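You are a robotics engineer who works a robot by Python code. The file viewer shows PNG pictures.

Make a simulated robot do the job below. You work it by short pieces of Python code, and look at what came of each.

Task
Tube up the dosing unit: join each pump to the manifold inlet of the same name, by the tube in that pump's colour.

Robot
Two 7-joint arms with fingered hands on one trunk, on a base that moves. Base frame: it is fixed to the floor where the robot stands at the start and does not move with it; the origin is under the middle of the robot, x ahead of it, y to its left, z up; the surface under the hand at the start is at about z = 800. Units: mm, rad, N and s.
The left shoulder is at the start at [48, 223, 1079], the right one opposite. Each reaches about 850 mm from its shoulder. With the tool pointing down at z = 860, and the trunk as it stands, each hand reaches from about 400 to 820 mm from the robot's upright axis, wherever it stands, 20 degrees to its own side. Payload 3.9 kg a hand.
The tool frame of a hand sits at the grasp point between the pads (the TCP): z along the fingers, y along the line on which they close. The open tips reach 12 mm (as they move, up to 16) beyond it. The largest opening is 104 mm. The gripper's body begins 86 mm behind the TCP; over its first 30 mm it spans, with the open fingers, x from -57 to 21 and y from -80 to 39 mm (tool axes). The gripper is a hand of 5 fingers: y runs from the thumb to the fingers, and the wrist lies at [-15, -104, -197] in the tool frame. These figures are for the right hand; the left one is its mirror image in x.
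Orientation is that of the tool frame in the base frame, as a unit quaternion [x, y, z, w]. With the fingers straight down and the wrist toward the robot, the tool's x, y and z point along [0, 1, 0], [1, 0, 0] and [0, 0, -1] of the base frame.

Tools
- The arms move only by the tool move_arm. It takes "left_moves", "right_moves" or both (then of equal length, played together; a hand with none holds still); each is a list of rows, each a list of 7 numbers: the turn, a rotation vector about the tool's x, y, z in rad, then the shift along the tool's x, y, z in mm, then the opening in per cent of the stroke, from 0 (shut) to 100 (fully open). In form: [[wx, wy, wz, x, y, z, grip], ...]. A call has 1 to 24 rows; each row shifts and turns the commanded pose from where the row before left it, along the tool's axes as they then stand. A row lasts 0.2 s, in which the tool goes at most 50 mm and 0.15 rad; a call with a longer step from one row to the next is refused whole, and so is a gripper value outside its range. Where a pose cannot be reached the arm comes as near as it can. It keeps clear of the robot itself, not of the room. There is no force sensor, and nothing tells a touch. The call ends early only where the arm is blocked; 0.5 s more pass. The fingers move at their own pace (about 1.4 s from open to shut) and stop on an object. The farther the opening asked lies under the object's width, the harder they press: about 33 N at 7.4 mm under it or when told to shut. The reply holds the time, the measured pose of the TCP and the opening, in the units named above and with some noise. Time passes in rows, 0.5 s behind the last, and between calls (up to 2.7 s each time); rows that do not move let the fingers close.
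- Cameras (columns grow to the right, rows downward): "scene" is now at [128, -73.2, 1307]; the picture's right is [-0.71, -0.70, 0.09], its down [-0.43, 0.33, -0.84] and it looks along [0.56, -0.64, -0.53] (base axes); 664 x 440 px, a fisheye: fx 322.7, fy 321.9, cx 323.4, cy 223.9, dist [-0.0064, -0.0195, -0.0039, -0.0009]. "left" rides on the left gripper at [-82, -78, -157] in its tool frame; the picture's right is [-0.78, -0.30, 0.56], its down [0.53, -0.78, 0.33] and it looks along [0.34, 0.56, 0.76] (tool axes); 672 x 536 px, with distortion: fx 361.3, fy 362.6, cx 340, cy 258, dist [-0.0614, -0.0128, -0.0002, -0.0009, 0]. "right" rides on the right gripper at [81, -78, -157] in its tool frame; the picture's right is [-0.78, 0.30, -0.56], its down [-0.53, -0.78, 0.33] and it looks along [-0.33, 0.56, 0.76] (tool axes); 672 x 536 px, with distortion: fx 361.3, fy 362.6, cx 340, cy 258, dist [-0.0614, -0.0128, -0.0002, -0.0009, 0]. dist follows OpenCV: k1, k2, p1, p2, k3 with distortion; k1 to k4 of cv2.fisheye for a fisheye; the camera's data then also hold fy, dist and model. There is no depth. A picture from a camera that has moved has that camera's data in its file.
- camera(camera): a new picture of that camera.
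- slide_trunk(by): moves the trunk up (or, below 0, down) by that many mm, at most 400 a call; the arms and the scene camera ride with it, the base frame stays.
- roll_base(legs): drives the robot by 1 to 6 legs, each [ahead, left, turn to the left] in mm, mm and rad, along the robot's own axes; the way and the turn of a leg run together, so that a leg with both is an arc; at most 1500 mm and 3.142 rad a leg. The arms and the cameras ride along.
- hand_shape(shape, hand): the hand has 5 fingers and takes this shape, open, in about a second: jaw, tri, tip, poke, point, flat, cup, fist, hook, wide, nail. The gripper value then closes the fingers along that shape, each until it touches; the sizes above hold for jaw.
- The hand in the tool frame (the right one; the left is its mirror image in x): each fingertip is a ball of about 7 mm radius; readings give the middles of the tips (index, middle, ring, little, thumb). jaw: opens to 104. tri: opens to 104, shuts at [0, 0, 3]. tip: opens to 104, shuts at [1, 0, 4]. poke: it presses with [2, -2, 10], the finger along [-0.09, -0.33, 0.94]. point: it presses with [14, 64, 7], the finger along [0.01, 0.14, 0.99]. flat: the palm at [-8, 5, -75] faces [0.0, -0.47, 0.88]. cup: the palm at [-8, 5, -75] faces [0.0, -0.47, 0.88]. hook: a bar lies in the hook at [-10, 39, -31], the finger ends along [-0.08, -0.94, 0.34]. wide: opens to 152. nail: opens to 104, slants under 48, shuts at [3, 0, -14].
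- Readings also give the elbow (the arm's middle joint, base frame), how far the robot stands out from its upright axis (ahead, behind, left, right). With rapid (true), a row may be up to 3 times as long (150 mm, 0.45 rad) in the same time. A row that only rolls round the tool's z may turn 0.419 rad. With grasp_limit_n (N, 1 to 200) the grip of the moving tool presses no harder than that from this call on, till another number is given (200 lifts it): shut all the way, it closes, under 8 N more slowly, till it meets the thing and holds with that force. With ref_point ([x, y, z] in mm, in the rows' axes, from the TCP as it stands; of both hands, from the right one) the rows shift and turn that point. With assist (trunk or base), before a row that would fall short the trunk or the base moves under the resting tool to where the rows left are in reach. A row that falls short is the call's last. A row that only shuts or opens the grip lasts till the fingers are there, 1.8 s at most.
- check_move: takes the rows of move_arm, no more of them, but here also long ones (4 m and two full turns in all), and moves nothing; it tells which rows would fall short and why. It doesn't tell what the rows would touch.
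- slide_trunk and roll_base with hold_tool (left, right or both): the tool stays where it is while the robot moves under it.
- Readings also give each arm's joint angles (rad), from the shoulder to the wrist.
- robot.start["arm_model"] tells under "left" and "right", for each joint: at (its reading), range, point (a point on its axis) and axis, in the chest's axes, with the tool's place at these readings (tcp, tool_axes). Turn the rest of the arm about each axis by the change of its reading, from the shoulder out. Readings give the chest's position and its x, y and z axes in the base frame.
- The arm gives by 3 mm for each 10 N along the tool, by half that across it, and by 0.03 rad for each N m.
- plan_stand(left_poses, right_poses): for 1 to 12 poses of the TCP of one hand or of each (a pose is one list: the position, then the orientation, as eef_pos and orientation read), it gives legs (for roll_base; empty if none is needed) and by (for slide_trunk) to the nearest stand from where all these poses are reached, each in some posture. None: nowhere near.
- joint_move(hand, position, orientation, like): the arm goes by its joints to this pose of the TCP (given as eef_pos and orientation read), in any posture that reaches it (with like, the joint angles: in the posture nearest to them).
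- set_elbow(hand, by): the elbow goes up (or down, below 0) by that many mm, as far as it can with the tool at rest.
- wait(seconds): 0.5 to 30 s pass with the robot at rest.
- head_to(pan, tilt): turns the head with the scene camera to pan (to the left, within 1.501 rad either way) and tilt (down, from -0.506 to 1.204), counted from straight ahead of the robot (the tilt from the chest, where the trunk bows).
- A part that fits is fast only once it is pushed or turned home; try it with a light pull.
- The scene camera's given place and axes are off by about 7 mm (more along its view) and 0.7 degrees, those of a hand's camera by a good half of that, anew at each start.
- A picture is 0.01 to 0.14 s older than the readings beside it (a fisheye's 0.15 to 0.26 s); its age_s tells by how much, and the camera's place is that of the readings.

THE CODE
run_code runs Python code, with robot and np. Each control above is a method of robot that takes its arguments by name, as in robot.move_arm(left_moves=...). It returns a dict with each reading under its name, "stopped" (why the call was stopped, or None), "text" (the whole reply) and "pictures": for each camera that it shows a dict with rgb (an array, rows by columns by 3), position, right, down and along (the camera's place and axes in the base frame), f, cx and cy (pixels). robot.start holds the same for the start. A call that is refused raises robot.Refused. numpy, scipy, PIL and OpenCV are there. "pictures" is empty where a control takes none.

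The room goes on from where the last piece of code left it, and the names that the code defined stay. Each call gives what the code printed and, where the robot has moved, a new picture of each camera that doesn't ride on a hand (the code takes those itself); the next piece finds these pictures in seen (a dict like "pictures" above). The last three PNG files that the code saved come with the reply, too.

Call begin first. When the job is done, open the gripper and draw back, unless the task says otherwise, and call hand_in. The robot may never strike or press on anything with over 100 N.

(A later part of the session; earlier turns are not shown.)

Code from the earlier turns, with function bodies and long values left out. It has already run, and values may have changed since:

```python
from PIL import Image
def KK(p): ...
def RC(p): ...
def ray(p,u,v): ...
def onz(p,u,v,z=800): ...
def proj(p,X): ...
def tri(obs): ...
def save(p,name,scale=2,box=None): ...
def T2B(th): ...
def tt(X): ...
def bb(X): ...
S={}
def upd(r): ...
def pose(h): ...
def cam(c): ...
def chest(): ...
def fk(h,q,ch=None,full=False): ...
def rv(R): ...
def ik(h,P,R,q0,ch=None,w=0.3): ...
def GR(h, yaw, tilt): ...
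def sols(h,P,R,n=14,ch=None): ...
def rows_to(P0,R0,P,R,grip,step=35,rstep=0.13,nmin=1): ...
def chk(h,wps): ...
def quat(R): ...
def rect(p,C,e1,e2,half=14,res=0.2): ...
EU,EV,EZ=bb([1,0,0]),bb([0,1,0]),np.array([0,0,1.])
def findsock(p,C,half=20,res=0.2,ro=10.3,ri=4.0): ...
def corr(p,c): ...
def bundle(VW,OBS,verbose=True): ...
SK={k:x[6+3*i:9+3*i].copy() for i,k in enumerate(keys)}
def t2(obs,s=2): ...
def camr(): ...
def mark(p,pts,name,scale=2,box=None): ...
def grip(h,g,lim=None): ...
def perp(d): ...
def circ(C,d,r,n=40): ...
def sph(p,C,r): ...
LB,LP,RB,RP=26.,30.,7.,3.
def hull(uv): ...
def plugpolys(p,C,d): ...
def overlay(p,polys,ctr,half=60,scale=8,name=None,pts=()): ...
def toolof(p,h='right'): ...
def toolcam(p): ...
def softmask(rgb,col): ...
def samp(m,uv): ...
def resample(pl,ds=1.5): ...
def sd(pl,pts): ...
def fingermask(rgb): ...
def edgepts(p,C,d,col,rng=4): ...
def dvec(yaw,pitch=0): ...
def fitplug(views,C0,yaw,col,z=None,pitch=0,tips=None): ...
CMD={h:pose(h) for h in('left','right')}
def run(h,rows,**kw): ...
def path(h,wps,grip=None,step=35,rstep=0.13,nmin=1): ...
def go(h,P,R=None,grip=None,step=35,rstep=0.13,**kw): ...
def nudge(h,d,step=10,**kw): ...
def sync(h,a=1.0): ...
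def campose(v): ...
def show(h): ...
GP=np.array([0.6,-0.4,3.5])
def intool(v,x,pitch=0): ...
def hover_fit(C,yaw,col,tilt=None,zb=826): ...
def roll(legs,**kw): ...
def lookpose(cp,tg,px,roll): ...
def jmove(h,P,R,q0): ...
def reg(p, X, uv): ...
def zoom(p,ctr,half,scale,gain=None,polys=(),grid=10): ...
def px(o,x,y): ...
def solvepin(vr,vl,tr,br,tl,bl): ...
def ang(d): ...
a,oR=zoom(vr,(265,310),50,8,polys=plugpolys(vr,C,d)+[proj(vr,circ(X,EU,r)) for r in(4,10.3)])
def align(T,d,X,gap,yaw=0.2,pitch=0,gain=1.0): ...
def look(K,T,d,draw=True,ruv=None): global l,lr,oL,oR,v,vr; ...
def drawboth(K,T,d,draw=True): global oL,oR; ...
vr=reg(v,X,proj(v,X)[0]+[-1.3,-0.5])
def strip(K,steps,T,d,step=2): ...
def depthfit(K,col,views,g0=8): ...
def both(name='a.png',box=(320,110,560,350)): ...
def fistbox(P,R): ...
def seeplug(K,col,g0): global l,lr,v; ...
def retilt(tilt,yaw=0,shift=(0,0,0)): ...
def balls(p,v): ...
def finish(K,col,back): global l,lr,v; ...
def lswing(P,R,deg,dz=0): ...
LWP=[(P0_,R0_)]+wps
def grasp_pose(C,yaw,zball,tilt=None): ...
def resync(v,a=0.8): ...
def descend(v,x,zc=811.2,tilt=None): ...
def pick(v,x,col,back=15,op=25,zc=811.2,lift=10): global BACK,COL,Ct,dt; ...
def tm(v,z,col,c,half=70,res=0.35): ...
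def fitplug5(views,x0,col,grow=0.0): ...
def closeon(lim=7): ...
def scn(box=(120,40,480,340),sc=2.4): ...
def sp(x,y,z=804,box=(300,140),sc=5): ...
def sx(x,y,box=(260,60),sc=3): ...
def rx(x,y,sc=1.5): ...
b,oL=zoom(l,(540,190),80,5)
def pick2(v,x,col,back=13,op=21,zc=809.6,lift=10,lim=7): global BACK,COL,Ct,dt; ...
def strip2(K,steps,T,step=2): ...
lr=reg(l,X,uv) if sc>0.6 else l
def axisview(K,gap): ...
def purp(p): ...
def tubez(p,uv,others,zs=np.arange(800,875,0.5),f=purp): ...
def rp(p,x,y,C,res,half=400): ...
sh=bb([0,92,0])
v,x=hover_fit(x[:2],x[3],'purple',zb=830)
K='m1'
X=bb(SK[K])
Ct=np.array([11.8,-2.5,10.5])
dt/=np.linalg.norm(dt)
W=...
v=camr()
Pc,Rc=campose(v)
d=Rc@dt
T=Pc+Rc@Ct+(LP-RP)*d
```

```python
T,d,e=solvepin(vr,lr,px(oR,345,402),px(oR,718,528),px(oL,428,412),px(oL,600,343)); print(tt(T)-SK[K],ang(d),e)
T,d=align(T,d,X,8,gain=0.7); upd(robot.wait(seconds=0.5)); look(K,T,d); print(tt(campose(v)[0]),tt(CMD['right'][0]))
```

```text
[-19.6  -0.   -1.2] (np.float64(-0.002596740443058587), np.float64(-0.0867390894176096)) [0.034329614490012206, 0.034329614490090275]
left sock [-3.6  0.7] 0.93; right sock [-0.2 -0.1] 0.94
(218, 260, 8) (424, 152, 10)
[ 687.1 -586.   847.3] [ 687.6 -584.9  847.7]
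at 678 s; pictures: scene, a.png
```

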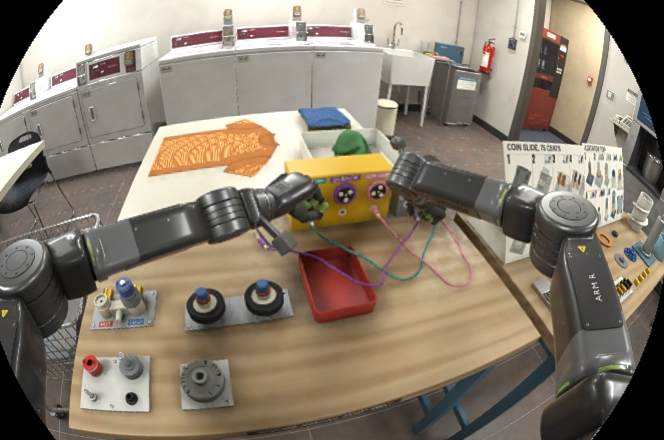

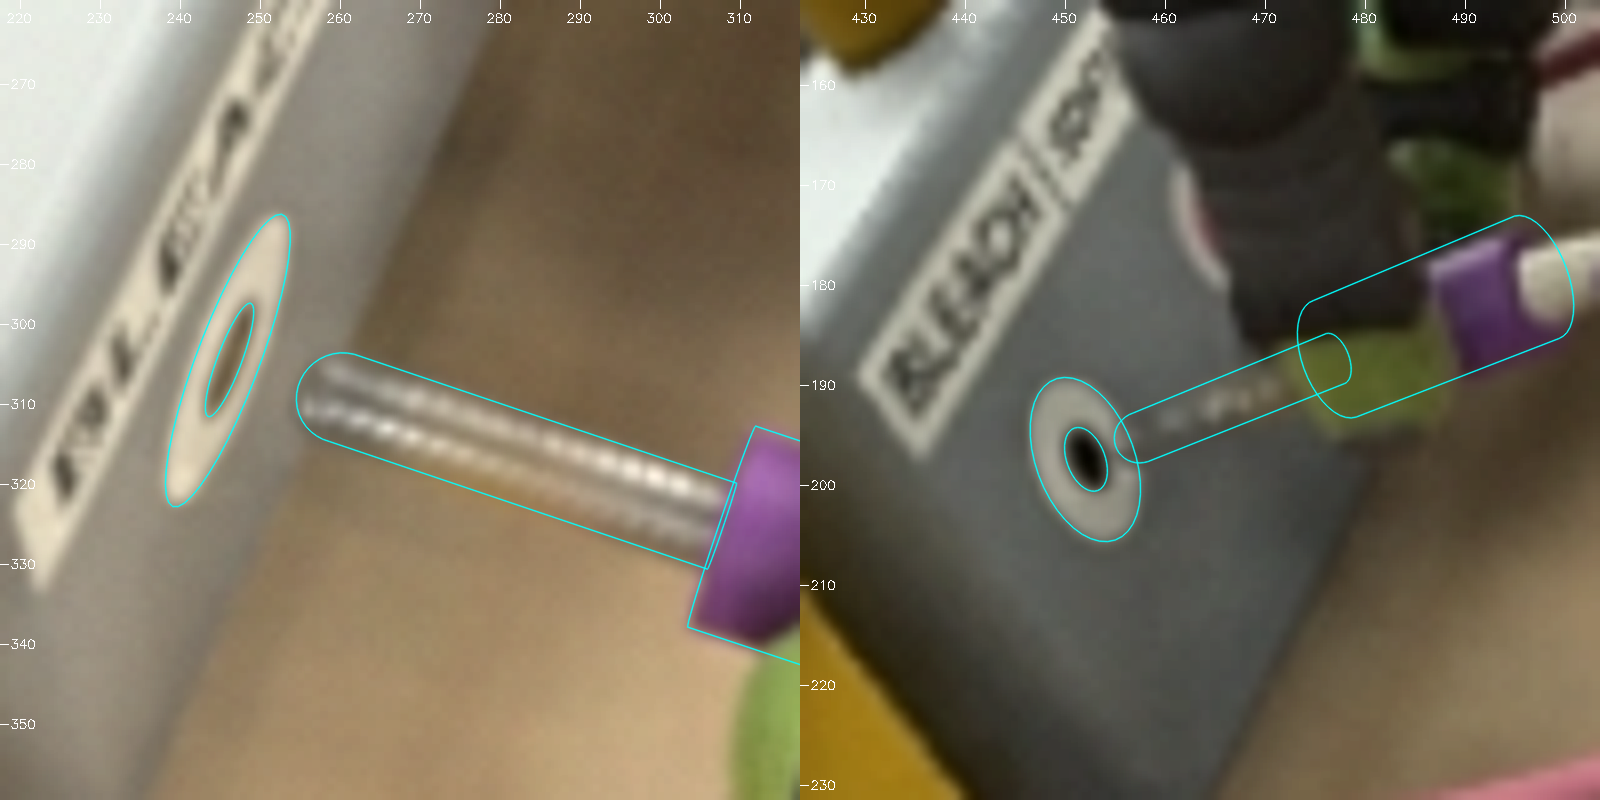

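```python
T=strip2(K,[[4.5,0.3,0],[3.5,0.2,0]],T)
```

```text
depth cmd -0.5 tcp [ 691.3 -584.8  848.9] [ 692.2 -584.3  847.9] cmd [ 692.1 -584.6  847.7] [ 1.  10.2  3.7] [  0.5 -14.4   3.4]
depth cmd 3.0 tcp [ 695.  -585.5  849.4] [ 697.4 -584.   847.7] cmd [ 695.6 -584.4  847.7] [ 1.  10.2  3.7] [  0.5 -14.4   3.4]
at 680 s; pictures: scene, a.png
```

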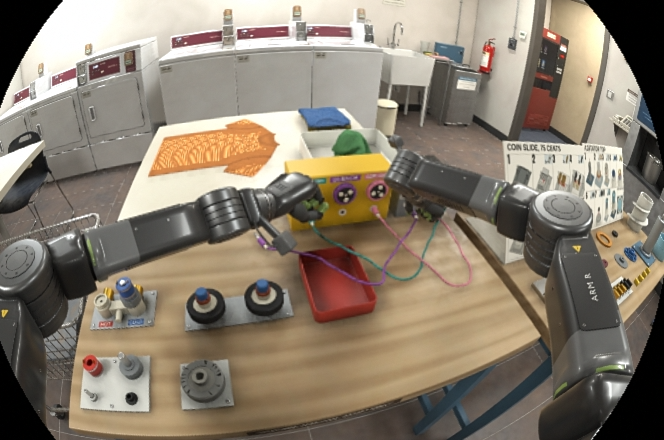

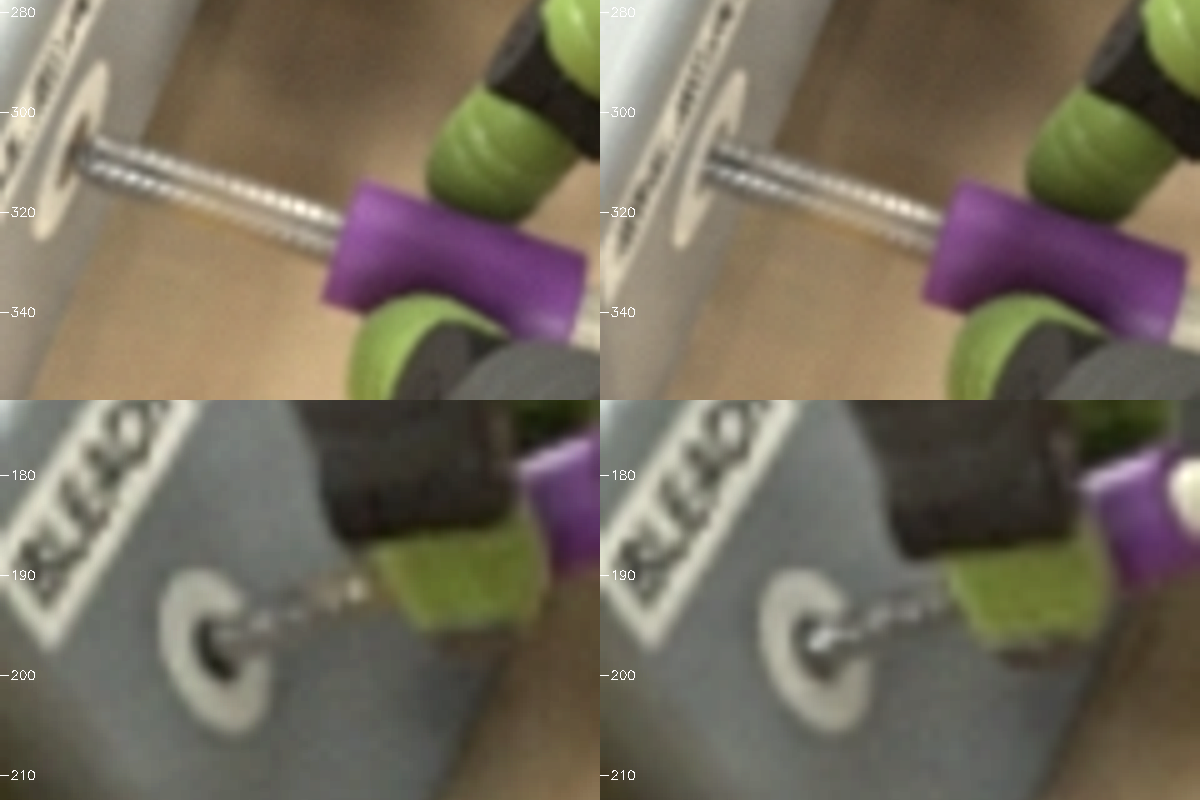

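```python
T=strip2(K,[[3,0.2,0],[3,0.2,0],[3,0.3,0]],T)
```

```text
depth cmd 6.0 tcp [ 698.5 -585.3  848.3] [ 700.  -584.2  849. ] cmd [ 698.6 -584.2  847.7] [ 1.  10.2  3.7] [  0.5 -14.4   3.4]
depth cmd 9.0 tcp [ 701.9 -585.7  849.4] [ 703.5 -584.8  849.5] cmd [ 701.6 -584.   847.7] [ 1.  10.2  3.7] [  0.5 -14.4   3.4]
depth cmd 12.0 tcp [ 704.5 -584.7  848.3] [ 705.4 -585.2  848.9] cmd [ 704.6 -583.7  847.7] [ 1.  10.2  3.7] [ -0.3 -14.5   2.8]
at 683 s; pictures: scene, a.png
```

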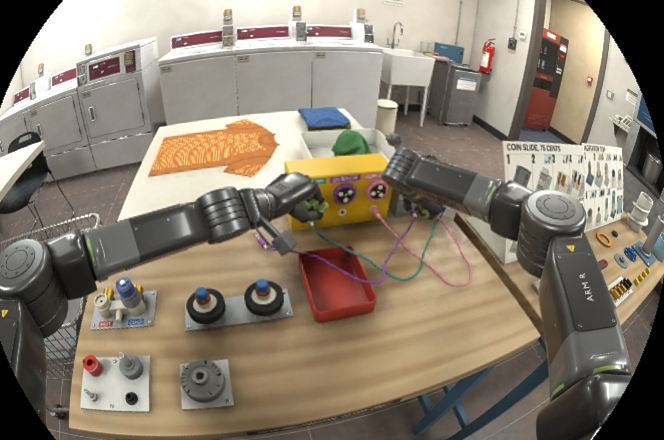

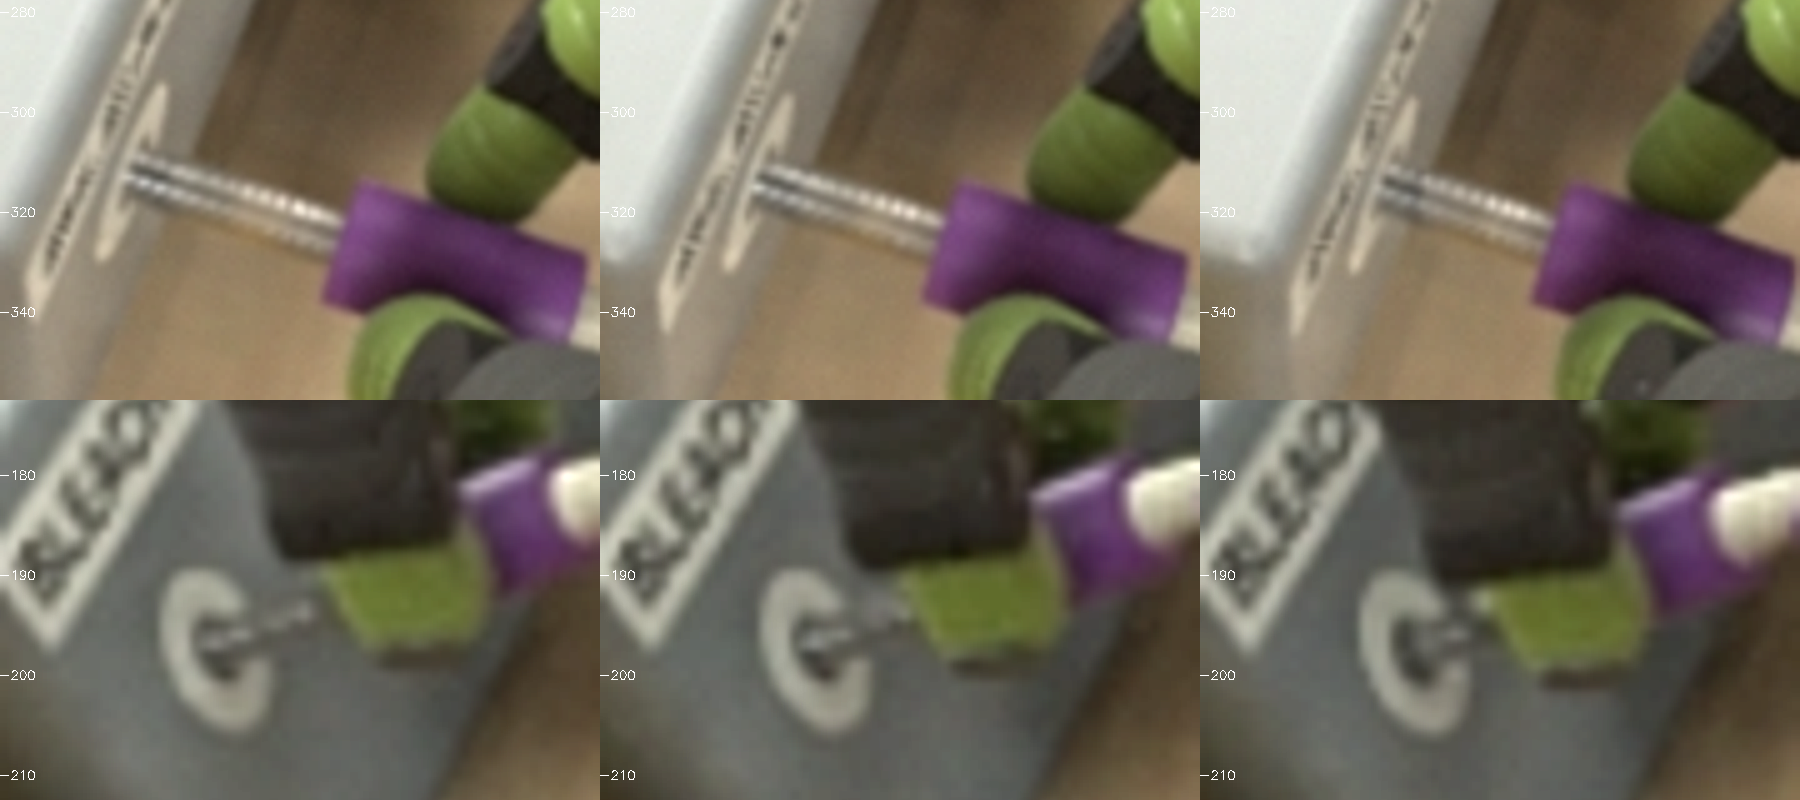

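```python
T=strip2(K,[[3,0.4,0.3],[3,0.2,0],2.5],T)
```

```text
depth cmd 15.0 tcp [ 705.7 -585.1  848.8] [ 707.1 -584.1  849. ] cmd [ 707.6 -583.3  848. ] [ 1.  10.2  3.7] [ -0.6 -12.9   2. ]
depth cmd 18.0 tcp [ 710.7 -584.1  848. ] [ 710.7 -584.8  849.1] cmd [ 710.6 -583.1  848. ] [ 1.  10.2  3.7] [ -0.1 -13.    2.6]
depth cmd 20.5 tcp [ 711.1 -584.2  848.7] [ 714.  -584.3  847.6] cmd [ 713.1 -583.1  848. ] [ 1.  10.2  3.7] [ -0.1 -13.    2.6]
at 685 s; pictures: scene, a.png
```

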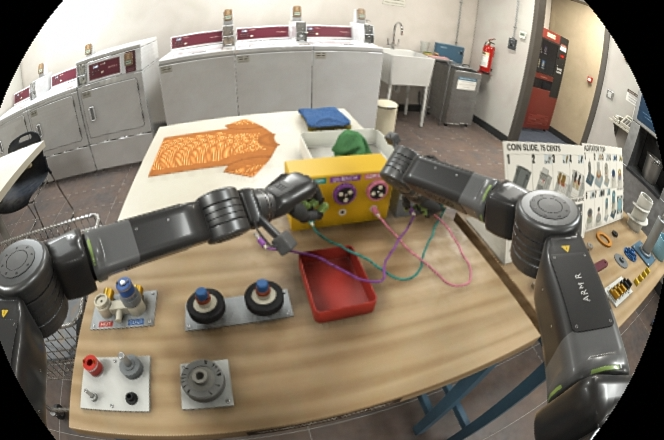

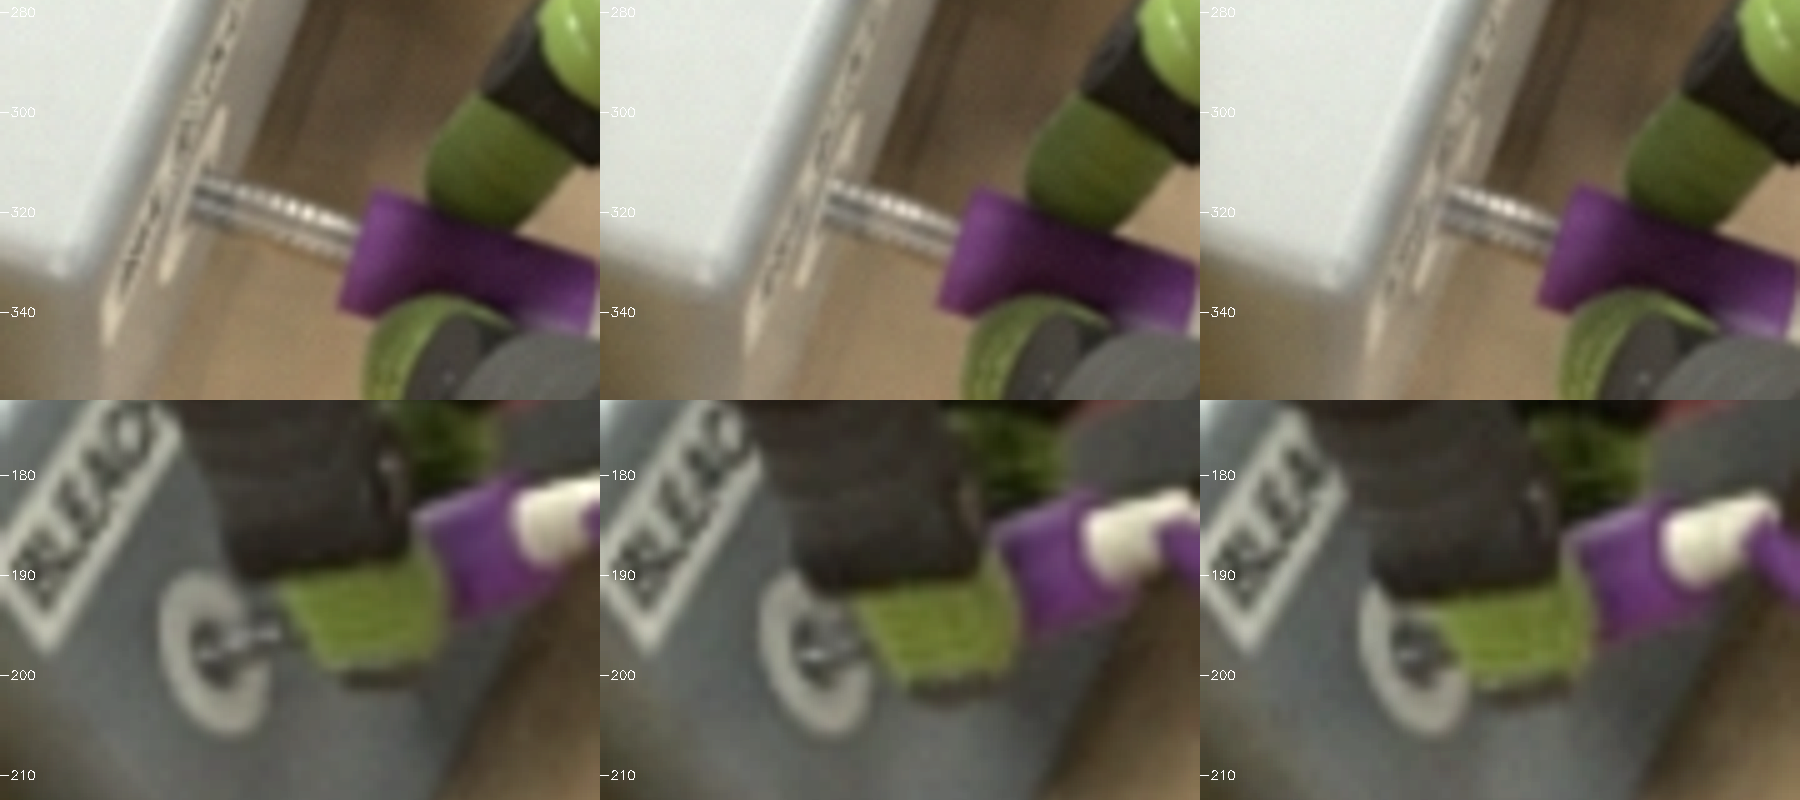

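```python
nudge('right',[-2,0,-0.5],step=2); grip('right',24)
bm=tt(CMD['right'][0]+CMD['right'][1]@GP); print(bm)
retilt(45,0,(703.5-bm[0],SK[K][1]+0.6-bm[1],841.5-bm[2]))
x=seeplug(K,'purple',12.5); show('right')
print('ball mid',tt(campose(v)[0]+campose(v)[1]@GP), 'cmd',tt(CMD['right'][0]+CMD['right'][1]@GP))
```

```text
width 26.6 [[0.0, 20.1, 3.7], [-9.4, -4.1, -48.6], [-25.3, -6.7, -56.6], [-36.1, -8.4, -64.5], [0.0, -20.5, 3.1]]
[ 713.1 -582.8  844.6]
fit [ 724.6 -583.5  841.8    0.2] n [59] rms 0.37 mean 0.07
front centre rel socket [-11.8   0.4   0. ] yaw 0.2 in tool [14.3 -1.  19.2]  balls behind front: 20.8
right pos [ 702.6 -585.5  844.9] cmd [ 700.6 -583.6  843.6] rot err mrad [0.9 1.5 0.6] w 26.6 q [1.7, 0.78, -1.94, 1.32, 0.62, -1.18, 2.77] elbow [ 291.4 -600.  1075.2]
ball mid [ 703.8 -584.   843.3] cmd [ 703.5 -583.2  841.5]
at 689 s; pictures: scene, a.png
```

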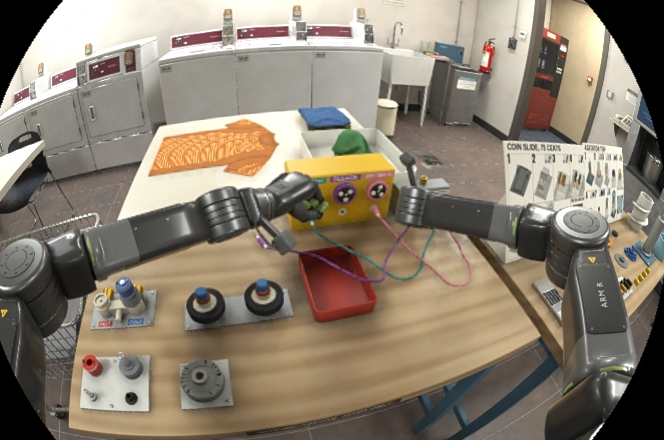

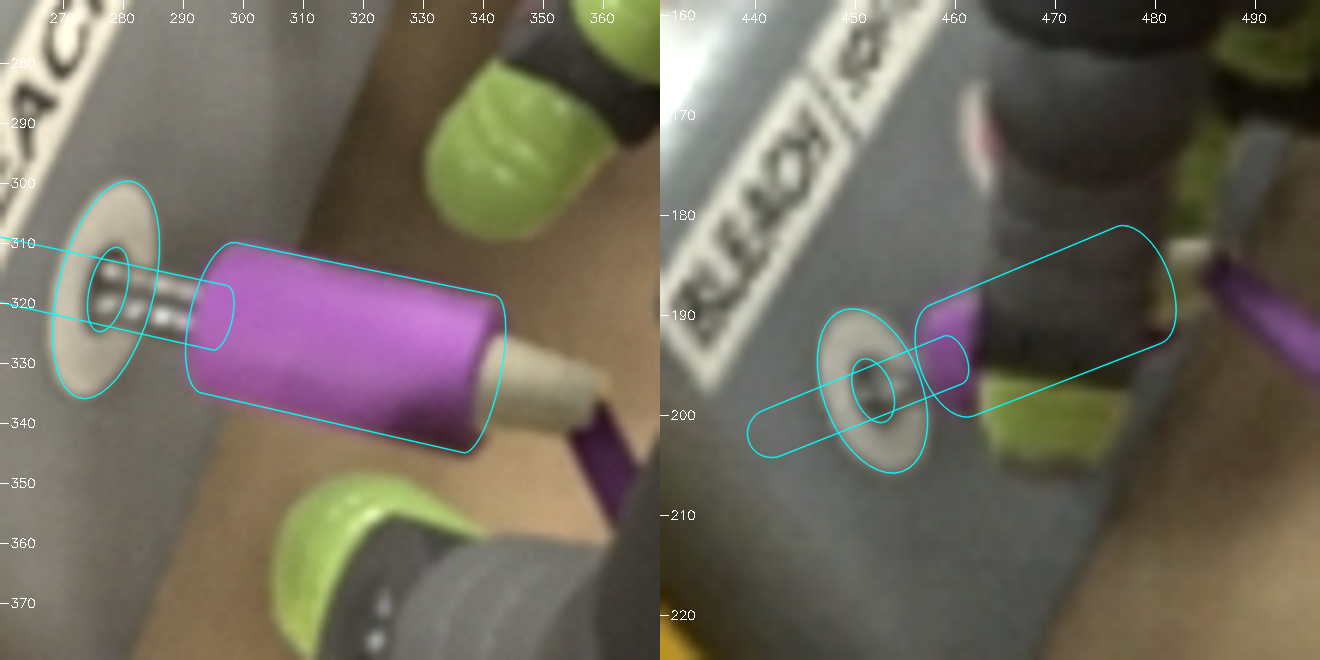

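```python
nudge('right',[1.2,0.4,-0.9],step=2)
grip('right',0,30); upd(robot.wait(seconds=0.5))
T=X+(18-RP)*EU
T=strip2(K,[0,5,[5,0.7,0]],T)
```

```text
width 7.9 [[1.1, 10.9, 4.1], [-9.0, -4.1, -53.3], [-25.1, -7.9, -61.2], [-35.3, -8.4, -67.4], [0.4, -10.8, 2.6]]
depth cmd 18.0 tcp [ 701.6 -584.6  844. ] [ 702.1 -583.6  843.4] cmd [ 701.8 -583.2  842.7] [ 1.1 10.9  4.1] [  0.4 -10.8   2.6]
depth cmd 23.0 tcp [ 703.3 -584.2  843.4] [ 704.5 -584.8  844. ] cmd [ 706.8 -583.2  842.7] [ 1.1 10.9  4.1] [ -0.5 -11.2   1.6]
depth cmd 28.0 tcp [ 705.3 -585.6  843.5] [ 706.1 -583.9  843.1] cmd [ 711.8 -582.5  842.7] [ 1.1 10.9  4.1] [ -2.3 -10.6   1.6]
at 694 s; pictures: scene, a.png
```

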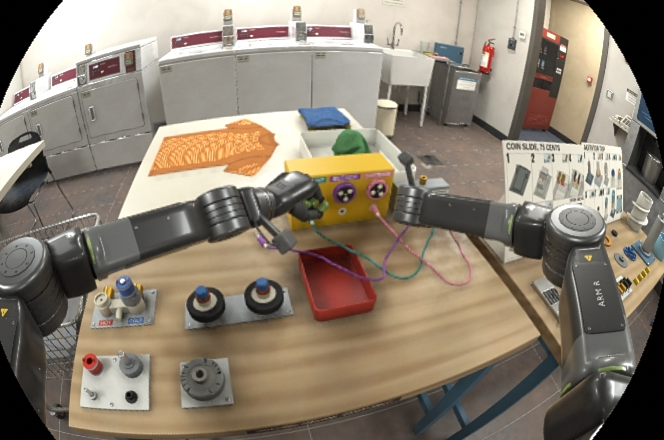

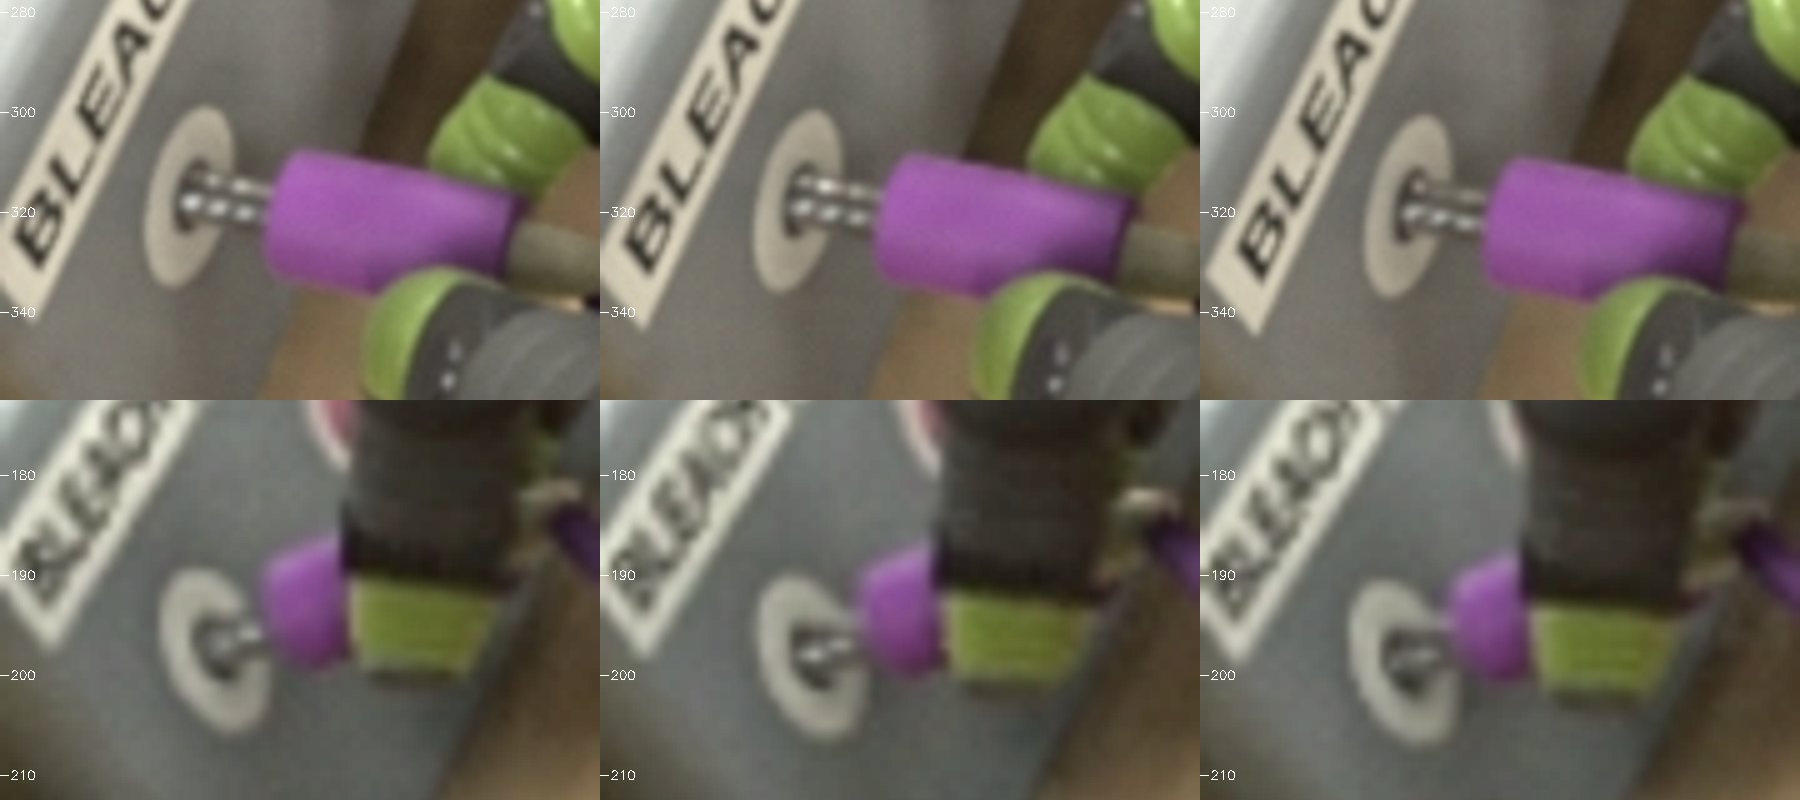

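```python
T=strip2(K,[[3,0.8,0],[3.5,0.3,0],3.5],T)
```

```text
depth cmd 31.0 tcp [ 706.7 -584.1  844.7] [ 707.6 -583.6  845. ] cmd [ 714.8 -581.7  842.7] [ 1.1 10.9  4.1] [-3.5 -9.6  1.7]
depth cmd 34.5 tcp [ 714.3 -584.6  844.2] [ 716.1 -584.3  844.2] cmd [ 718.3 -581.4  842.7] [ 1.1 10.9  4.1] [-3.5 -9.6  1.7]
depth cmd 38.0 tcp [ 717.5 -584.9  844.8] [ 717.  -582.6  843.9] cmd [ 721.8 -581.4  842.7] [ 1.1 10.9  4.1] [-3.5 -9.6  1.7]
at 696 s; pictures: scene, a.png
```

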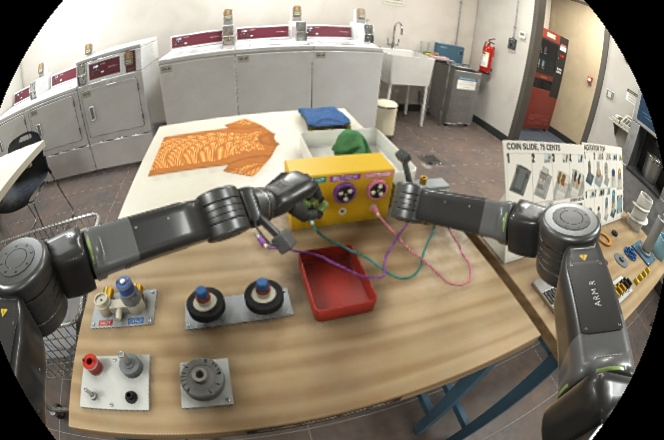

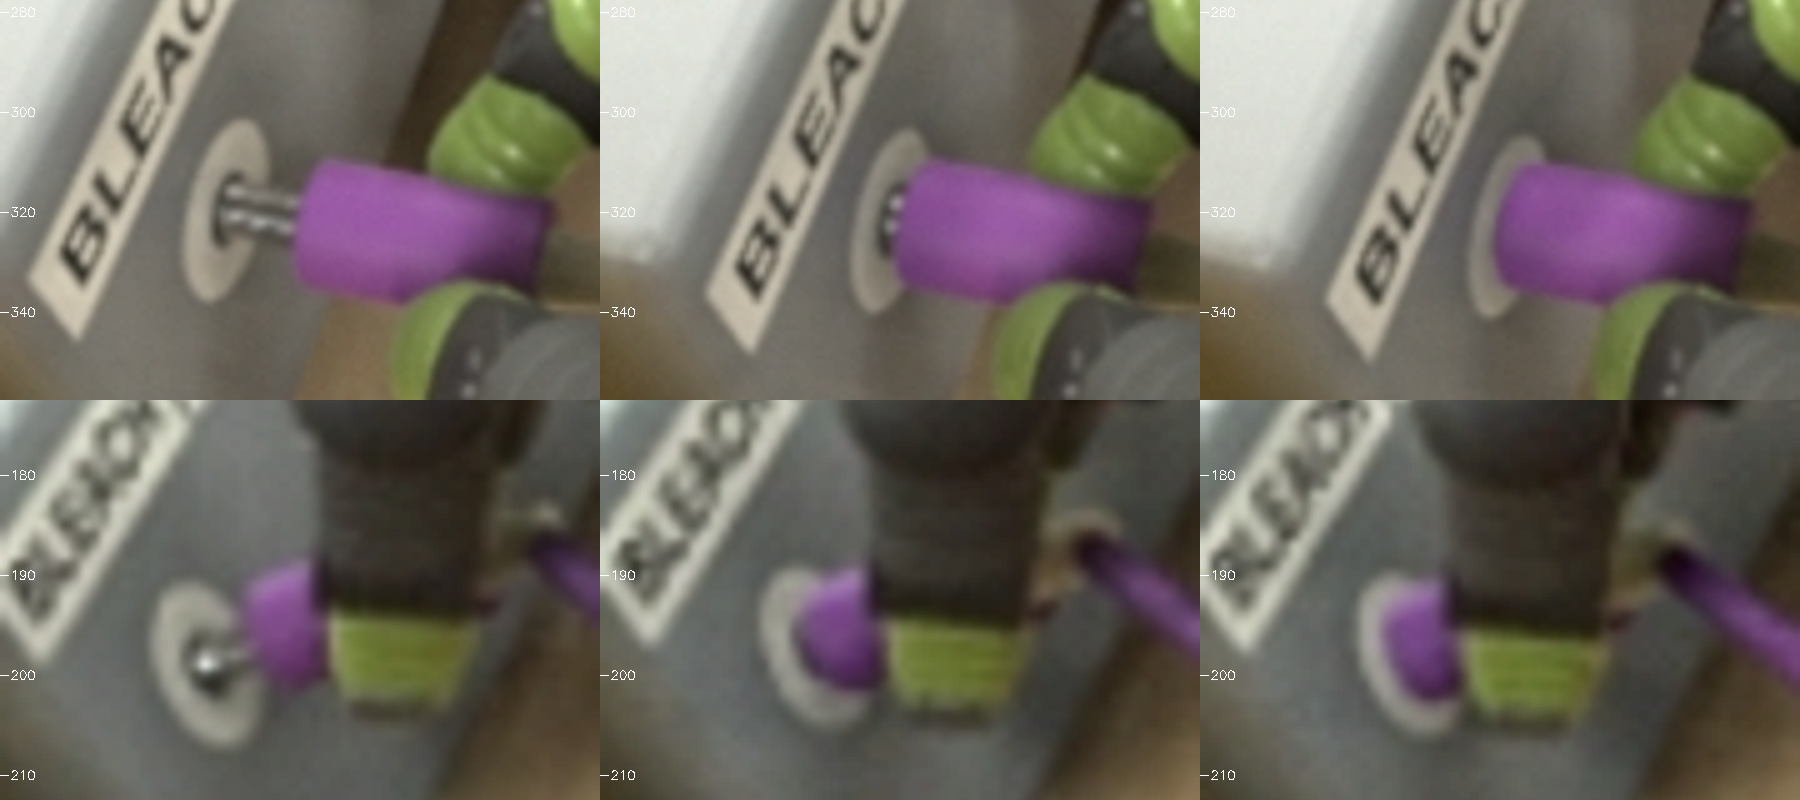

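```python
T=strip2(K,[3,2.5,2],T)
```

```text
depth cmd 41.0 tcp [ 716.8 -583.1  845.2] [ 718.9 -583.3  844.4] cmd [ 724.8 -581.4  842.7] [ 1.1 10.9  4.1] [-4.1 -9.9  2.1]
depth cmd 43.5 tcp [ 718.4 -584.2  844.8] [ 719.4 -583.3  844.5] cmd [ 727.3 -581.4  842.7] [ 1.1 10.9  4.1] [-4.1 -9.9  2.1]
depth cmd 45.5 tcp [ 721.2 -582.8  844.7] [ 719.5 -584.3  844.1] cmd [ 729.3 -581.4  842.7] [ 1.1 10.9  4.1] [-4.9 -9.5  1.3]
at 697 s; pictures: scene, a.png
```

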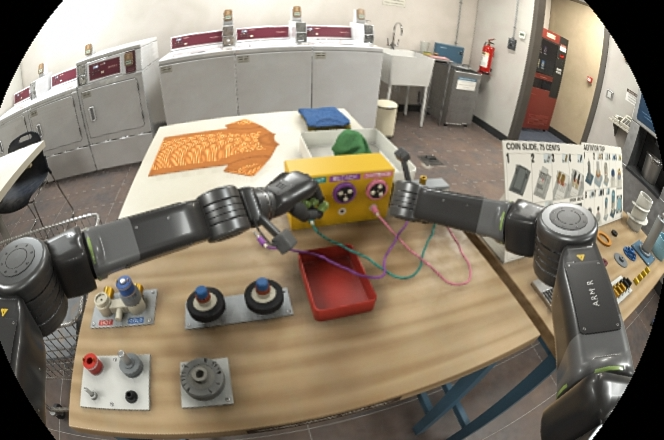

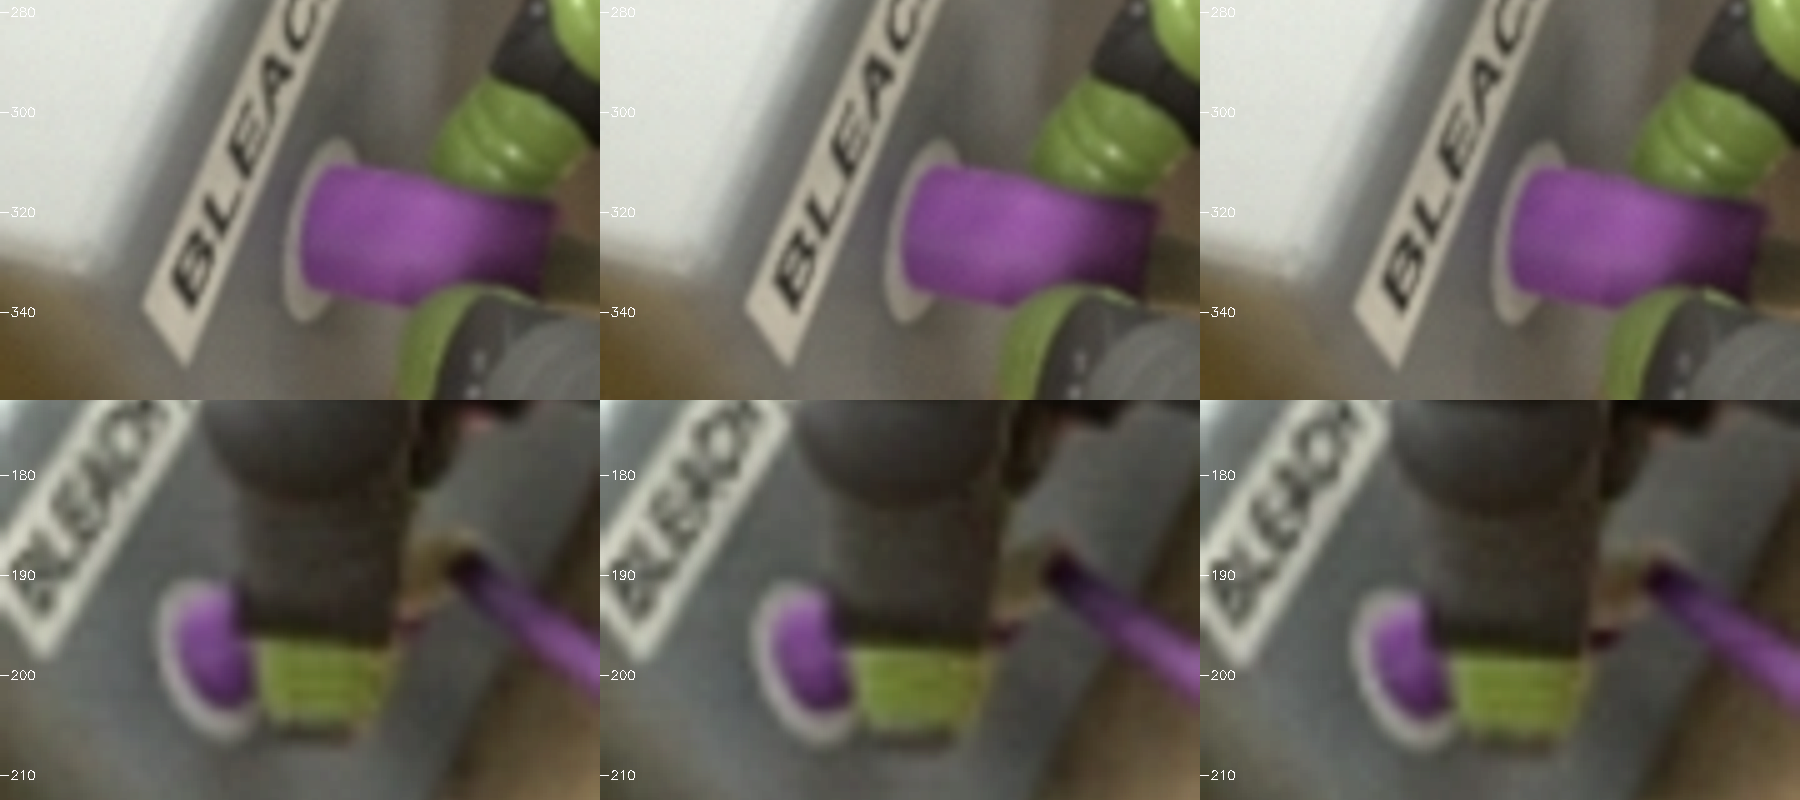

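```python
nudge('right',[-7,-1.2,0],step=3)
finish(K,'purple',7.5)
```

```text
right pos [ 717.6 -583.5  844.6] cmd [ 714.8 -582.6  842.7] rot err mrad [-4.5  0.1  2.5] w 7.6 q [1.7, 0.73, -1.94, 1.24, 0.64, -1.16, 2.75] elbow [ 303.4 -591.7 1075.2]
[[1.1, 10.9, 4.1], [-8.1, -3.2, -58.3], [-24.0, -5.5, -65.9], [-37.2, -4.9, -71.1], [-1.1, -11.1, 1.7]]
width 28.3 [[-0.5, 21.8, 4.9], [-8.2, -4.6, -48.9], [-24.9, -6.1, -58.1], [-35.8, -9.7, -62.0], [-0.3, -22.4, 3.3]]
at 703 s; pictures: scene, a.png
```

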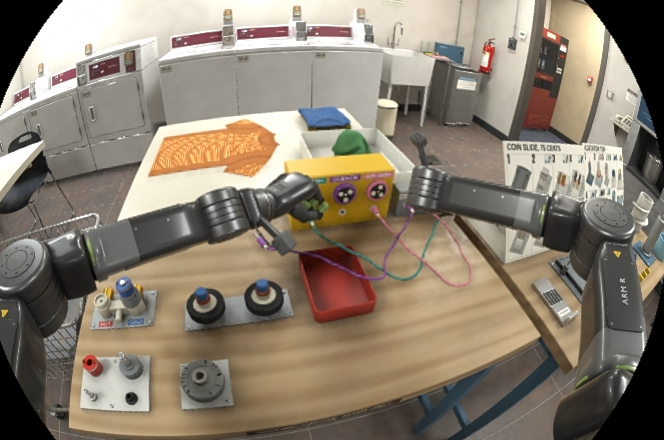

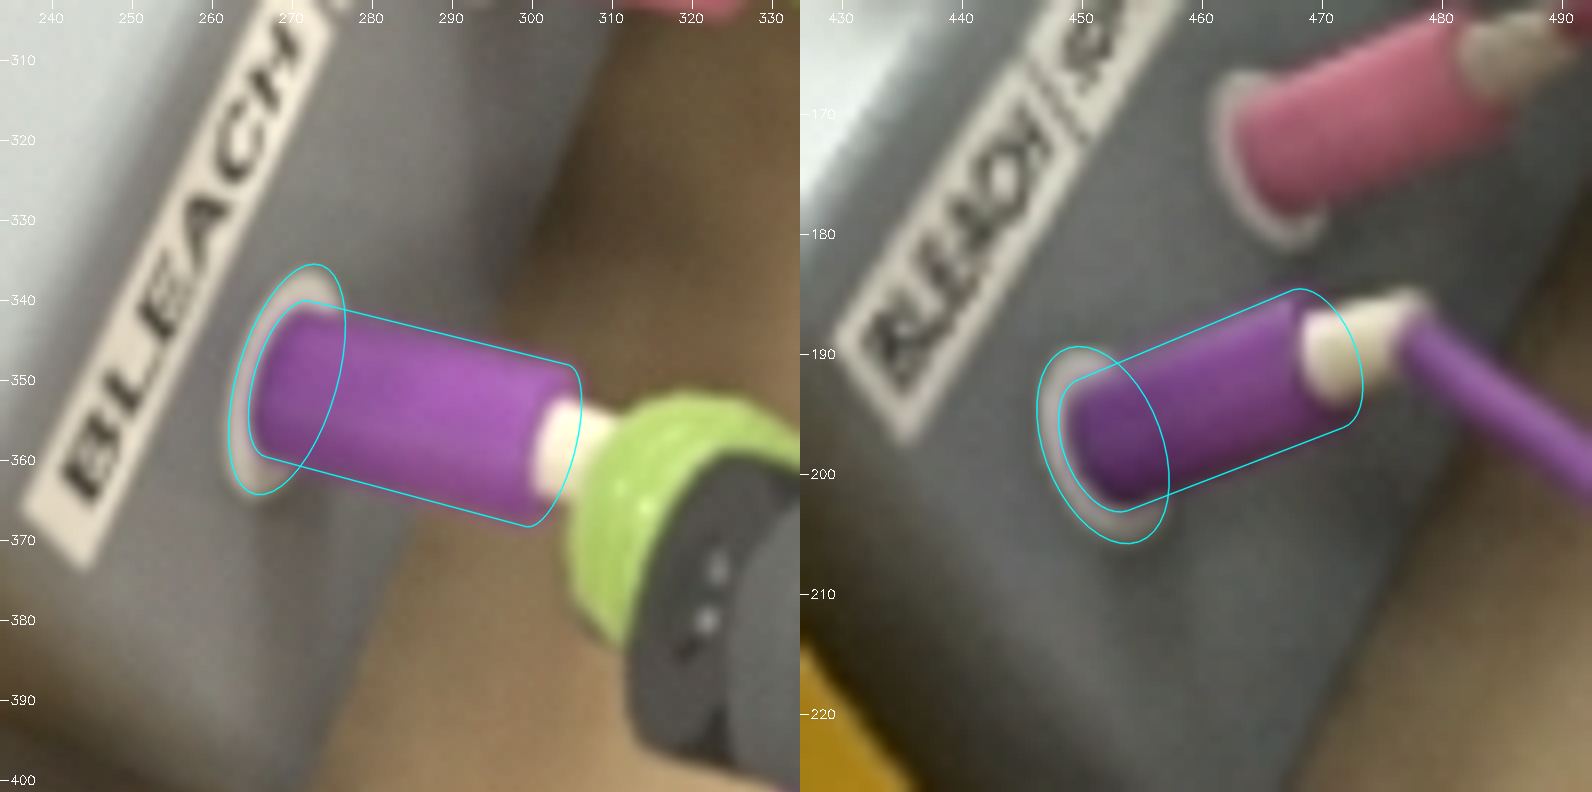

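```python
go('right',bb([620,-540,970]),GR('right',15,30),step=20)
sh=bb([0,85,0]); W=[(p+sh,r) for p,r in LWP[1:4]]
run('left',path('left',W,step=30,rstep=0.12)); show('left')
s=cam('scene')
W=[(bb([610,-380,965]),GR('right',25,25)),(bb([640,-200,915]),GR('right',40,25))]
chk('right',W); run('right',path('right',W,step=25)); show('right')
v=camr()
Image.fromarray(np.hstack([rect(p,bb([670,-200,808]),-EV,-EU,120,0.3)[0] for p in (v,s)])).save('a.png')
```

```text
left pos [ 728.   147.  1072.7] cmd [ 729.   146.1 1075.3] rot err mrad [-4.5 -7.6  0.4] w 0.2 q [2.21, 0.9, -2.06, 1.37, -1.75, 0.32, -2.65] elbow [ 246.4  309.6 1169.2]
4 rows: every row is in reach
right fingertips at the last pose, as now bent (base frame): [[534.0, -438.0, 913.0], [498.0, -424.0, 957.0], [479.0, -427.0, 957.0], [467.0, -430.0, 958.0], [519.0, -398.0, 914.0]]
right pos [ 642.2 -199.7  918. ] cmd [ 640. -200.  915.] rot err mrad [ 1.1 -3.   3.5] w 28.2 q [1.91, 0.26, -1.82, 1.48, 1.02, -1.42, 2.32] elbow [ 363.1 -453.1 1137.1]
at 713 s; pictures: scene, a.png
```

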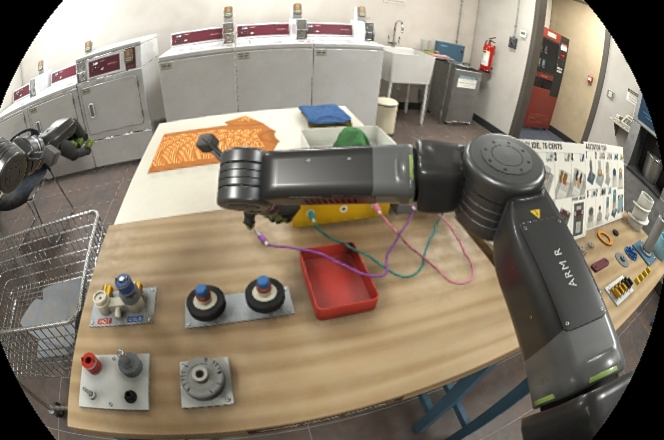

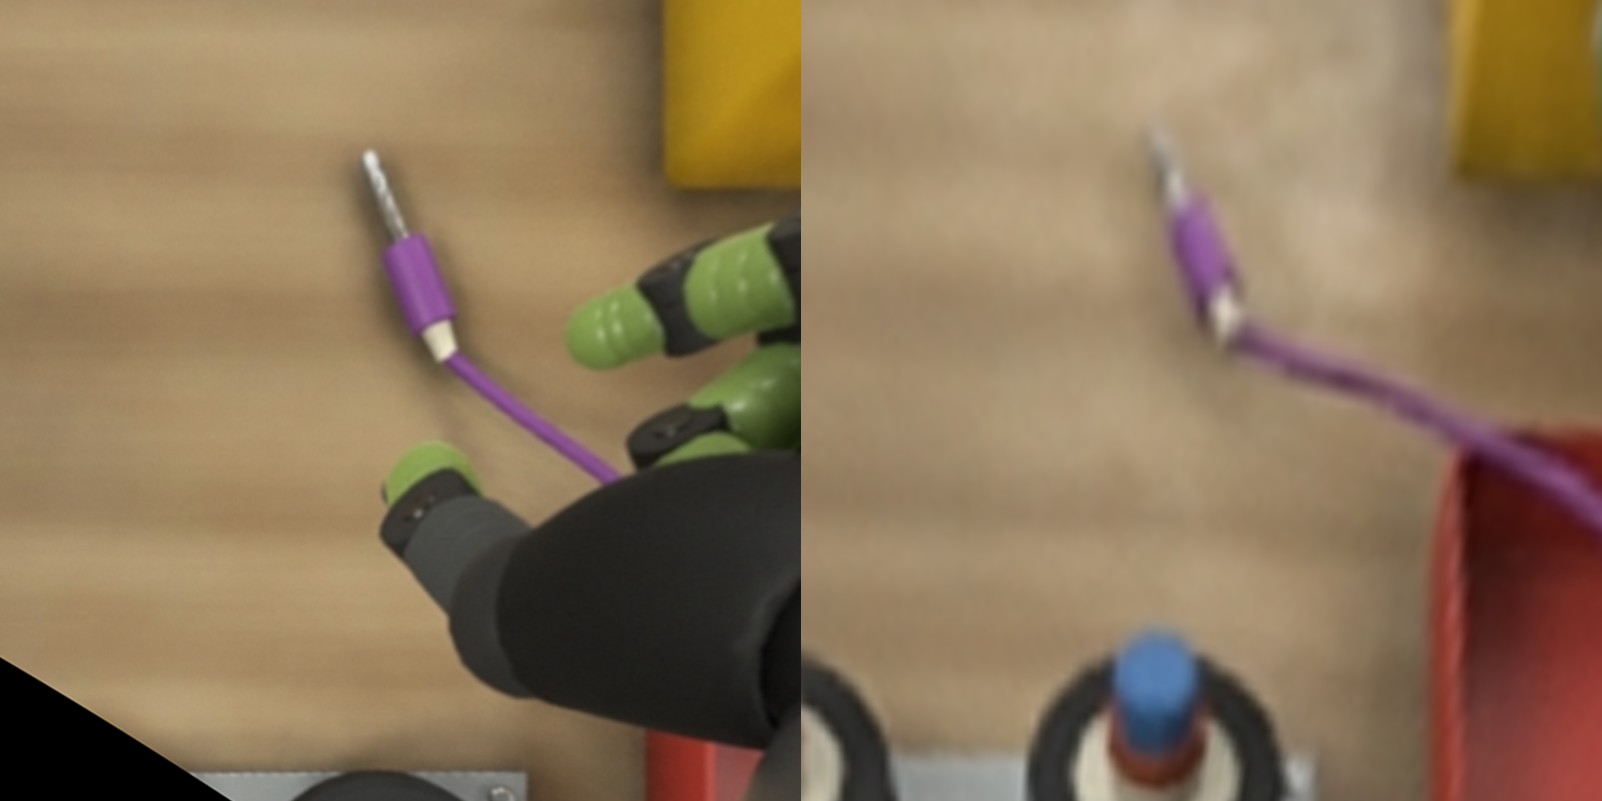

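```python
PL2,RL2=lookpose((500,-100,995),(715,-406.6,842),(470,200),33); print(tt(PL2),fistbox(PL2,RL2))
WL=[(LWP[2][0]+bb([0,130,0]),LWP[2][1]),(PL2,RL2)]; chk('left',WL)
BACK=13
v,x=hover_fit([716.5,-201],22,'purple',zb=838); show('right')
s=cam('scene')
Image.fromarray(zoom(v,(300,330),110,4,polys=plugpolys(v,bb(x[:3]),dvec(x[3])),grid=50)[0]).save('a.png')
```

```text
[ 658.3 -174.4  912. ] (array([ 565.6, -212.3,  891.5]), array([ 720.6,  -45.7, 1041. ]))
4 rows: every row is in reach
left fingertips at the last pose, as now bent (base frame): [[534.0, -364.0, 954.0], [549.0, -357.0, 953.0], [563.0, -350.0, 955.0], [573.0, -343.0, 959.0], [532.0, -407.0, 936.0]]
fit [ 716.1 -200.9  808.    22.2] n [42] rms 0.24 mean -0.01
right pos [ 704.  -207.7  844.6] cmd [ 702.7 -207.   840.9] rot err mrad [-2.  -2.7 -4.9] w 28.2 q [1.74, 0.02, -1.87, 0.97, 1.0, -1.42, 2.4] elbow [ 374.7 -373.2 1081.4]
at 715 s; pictures: scene, a.png
```

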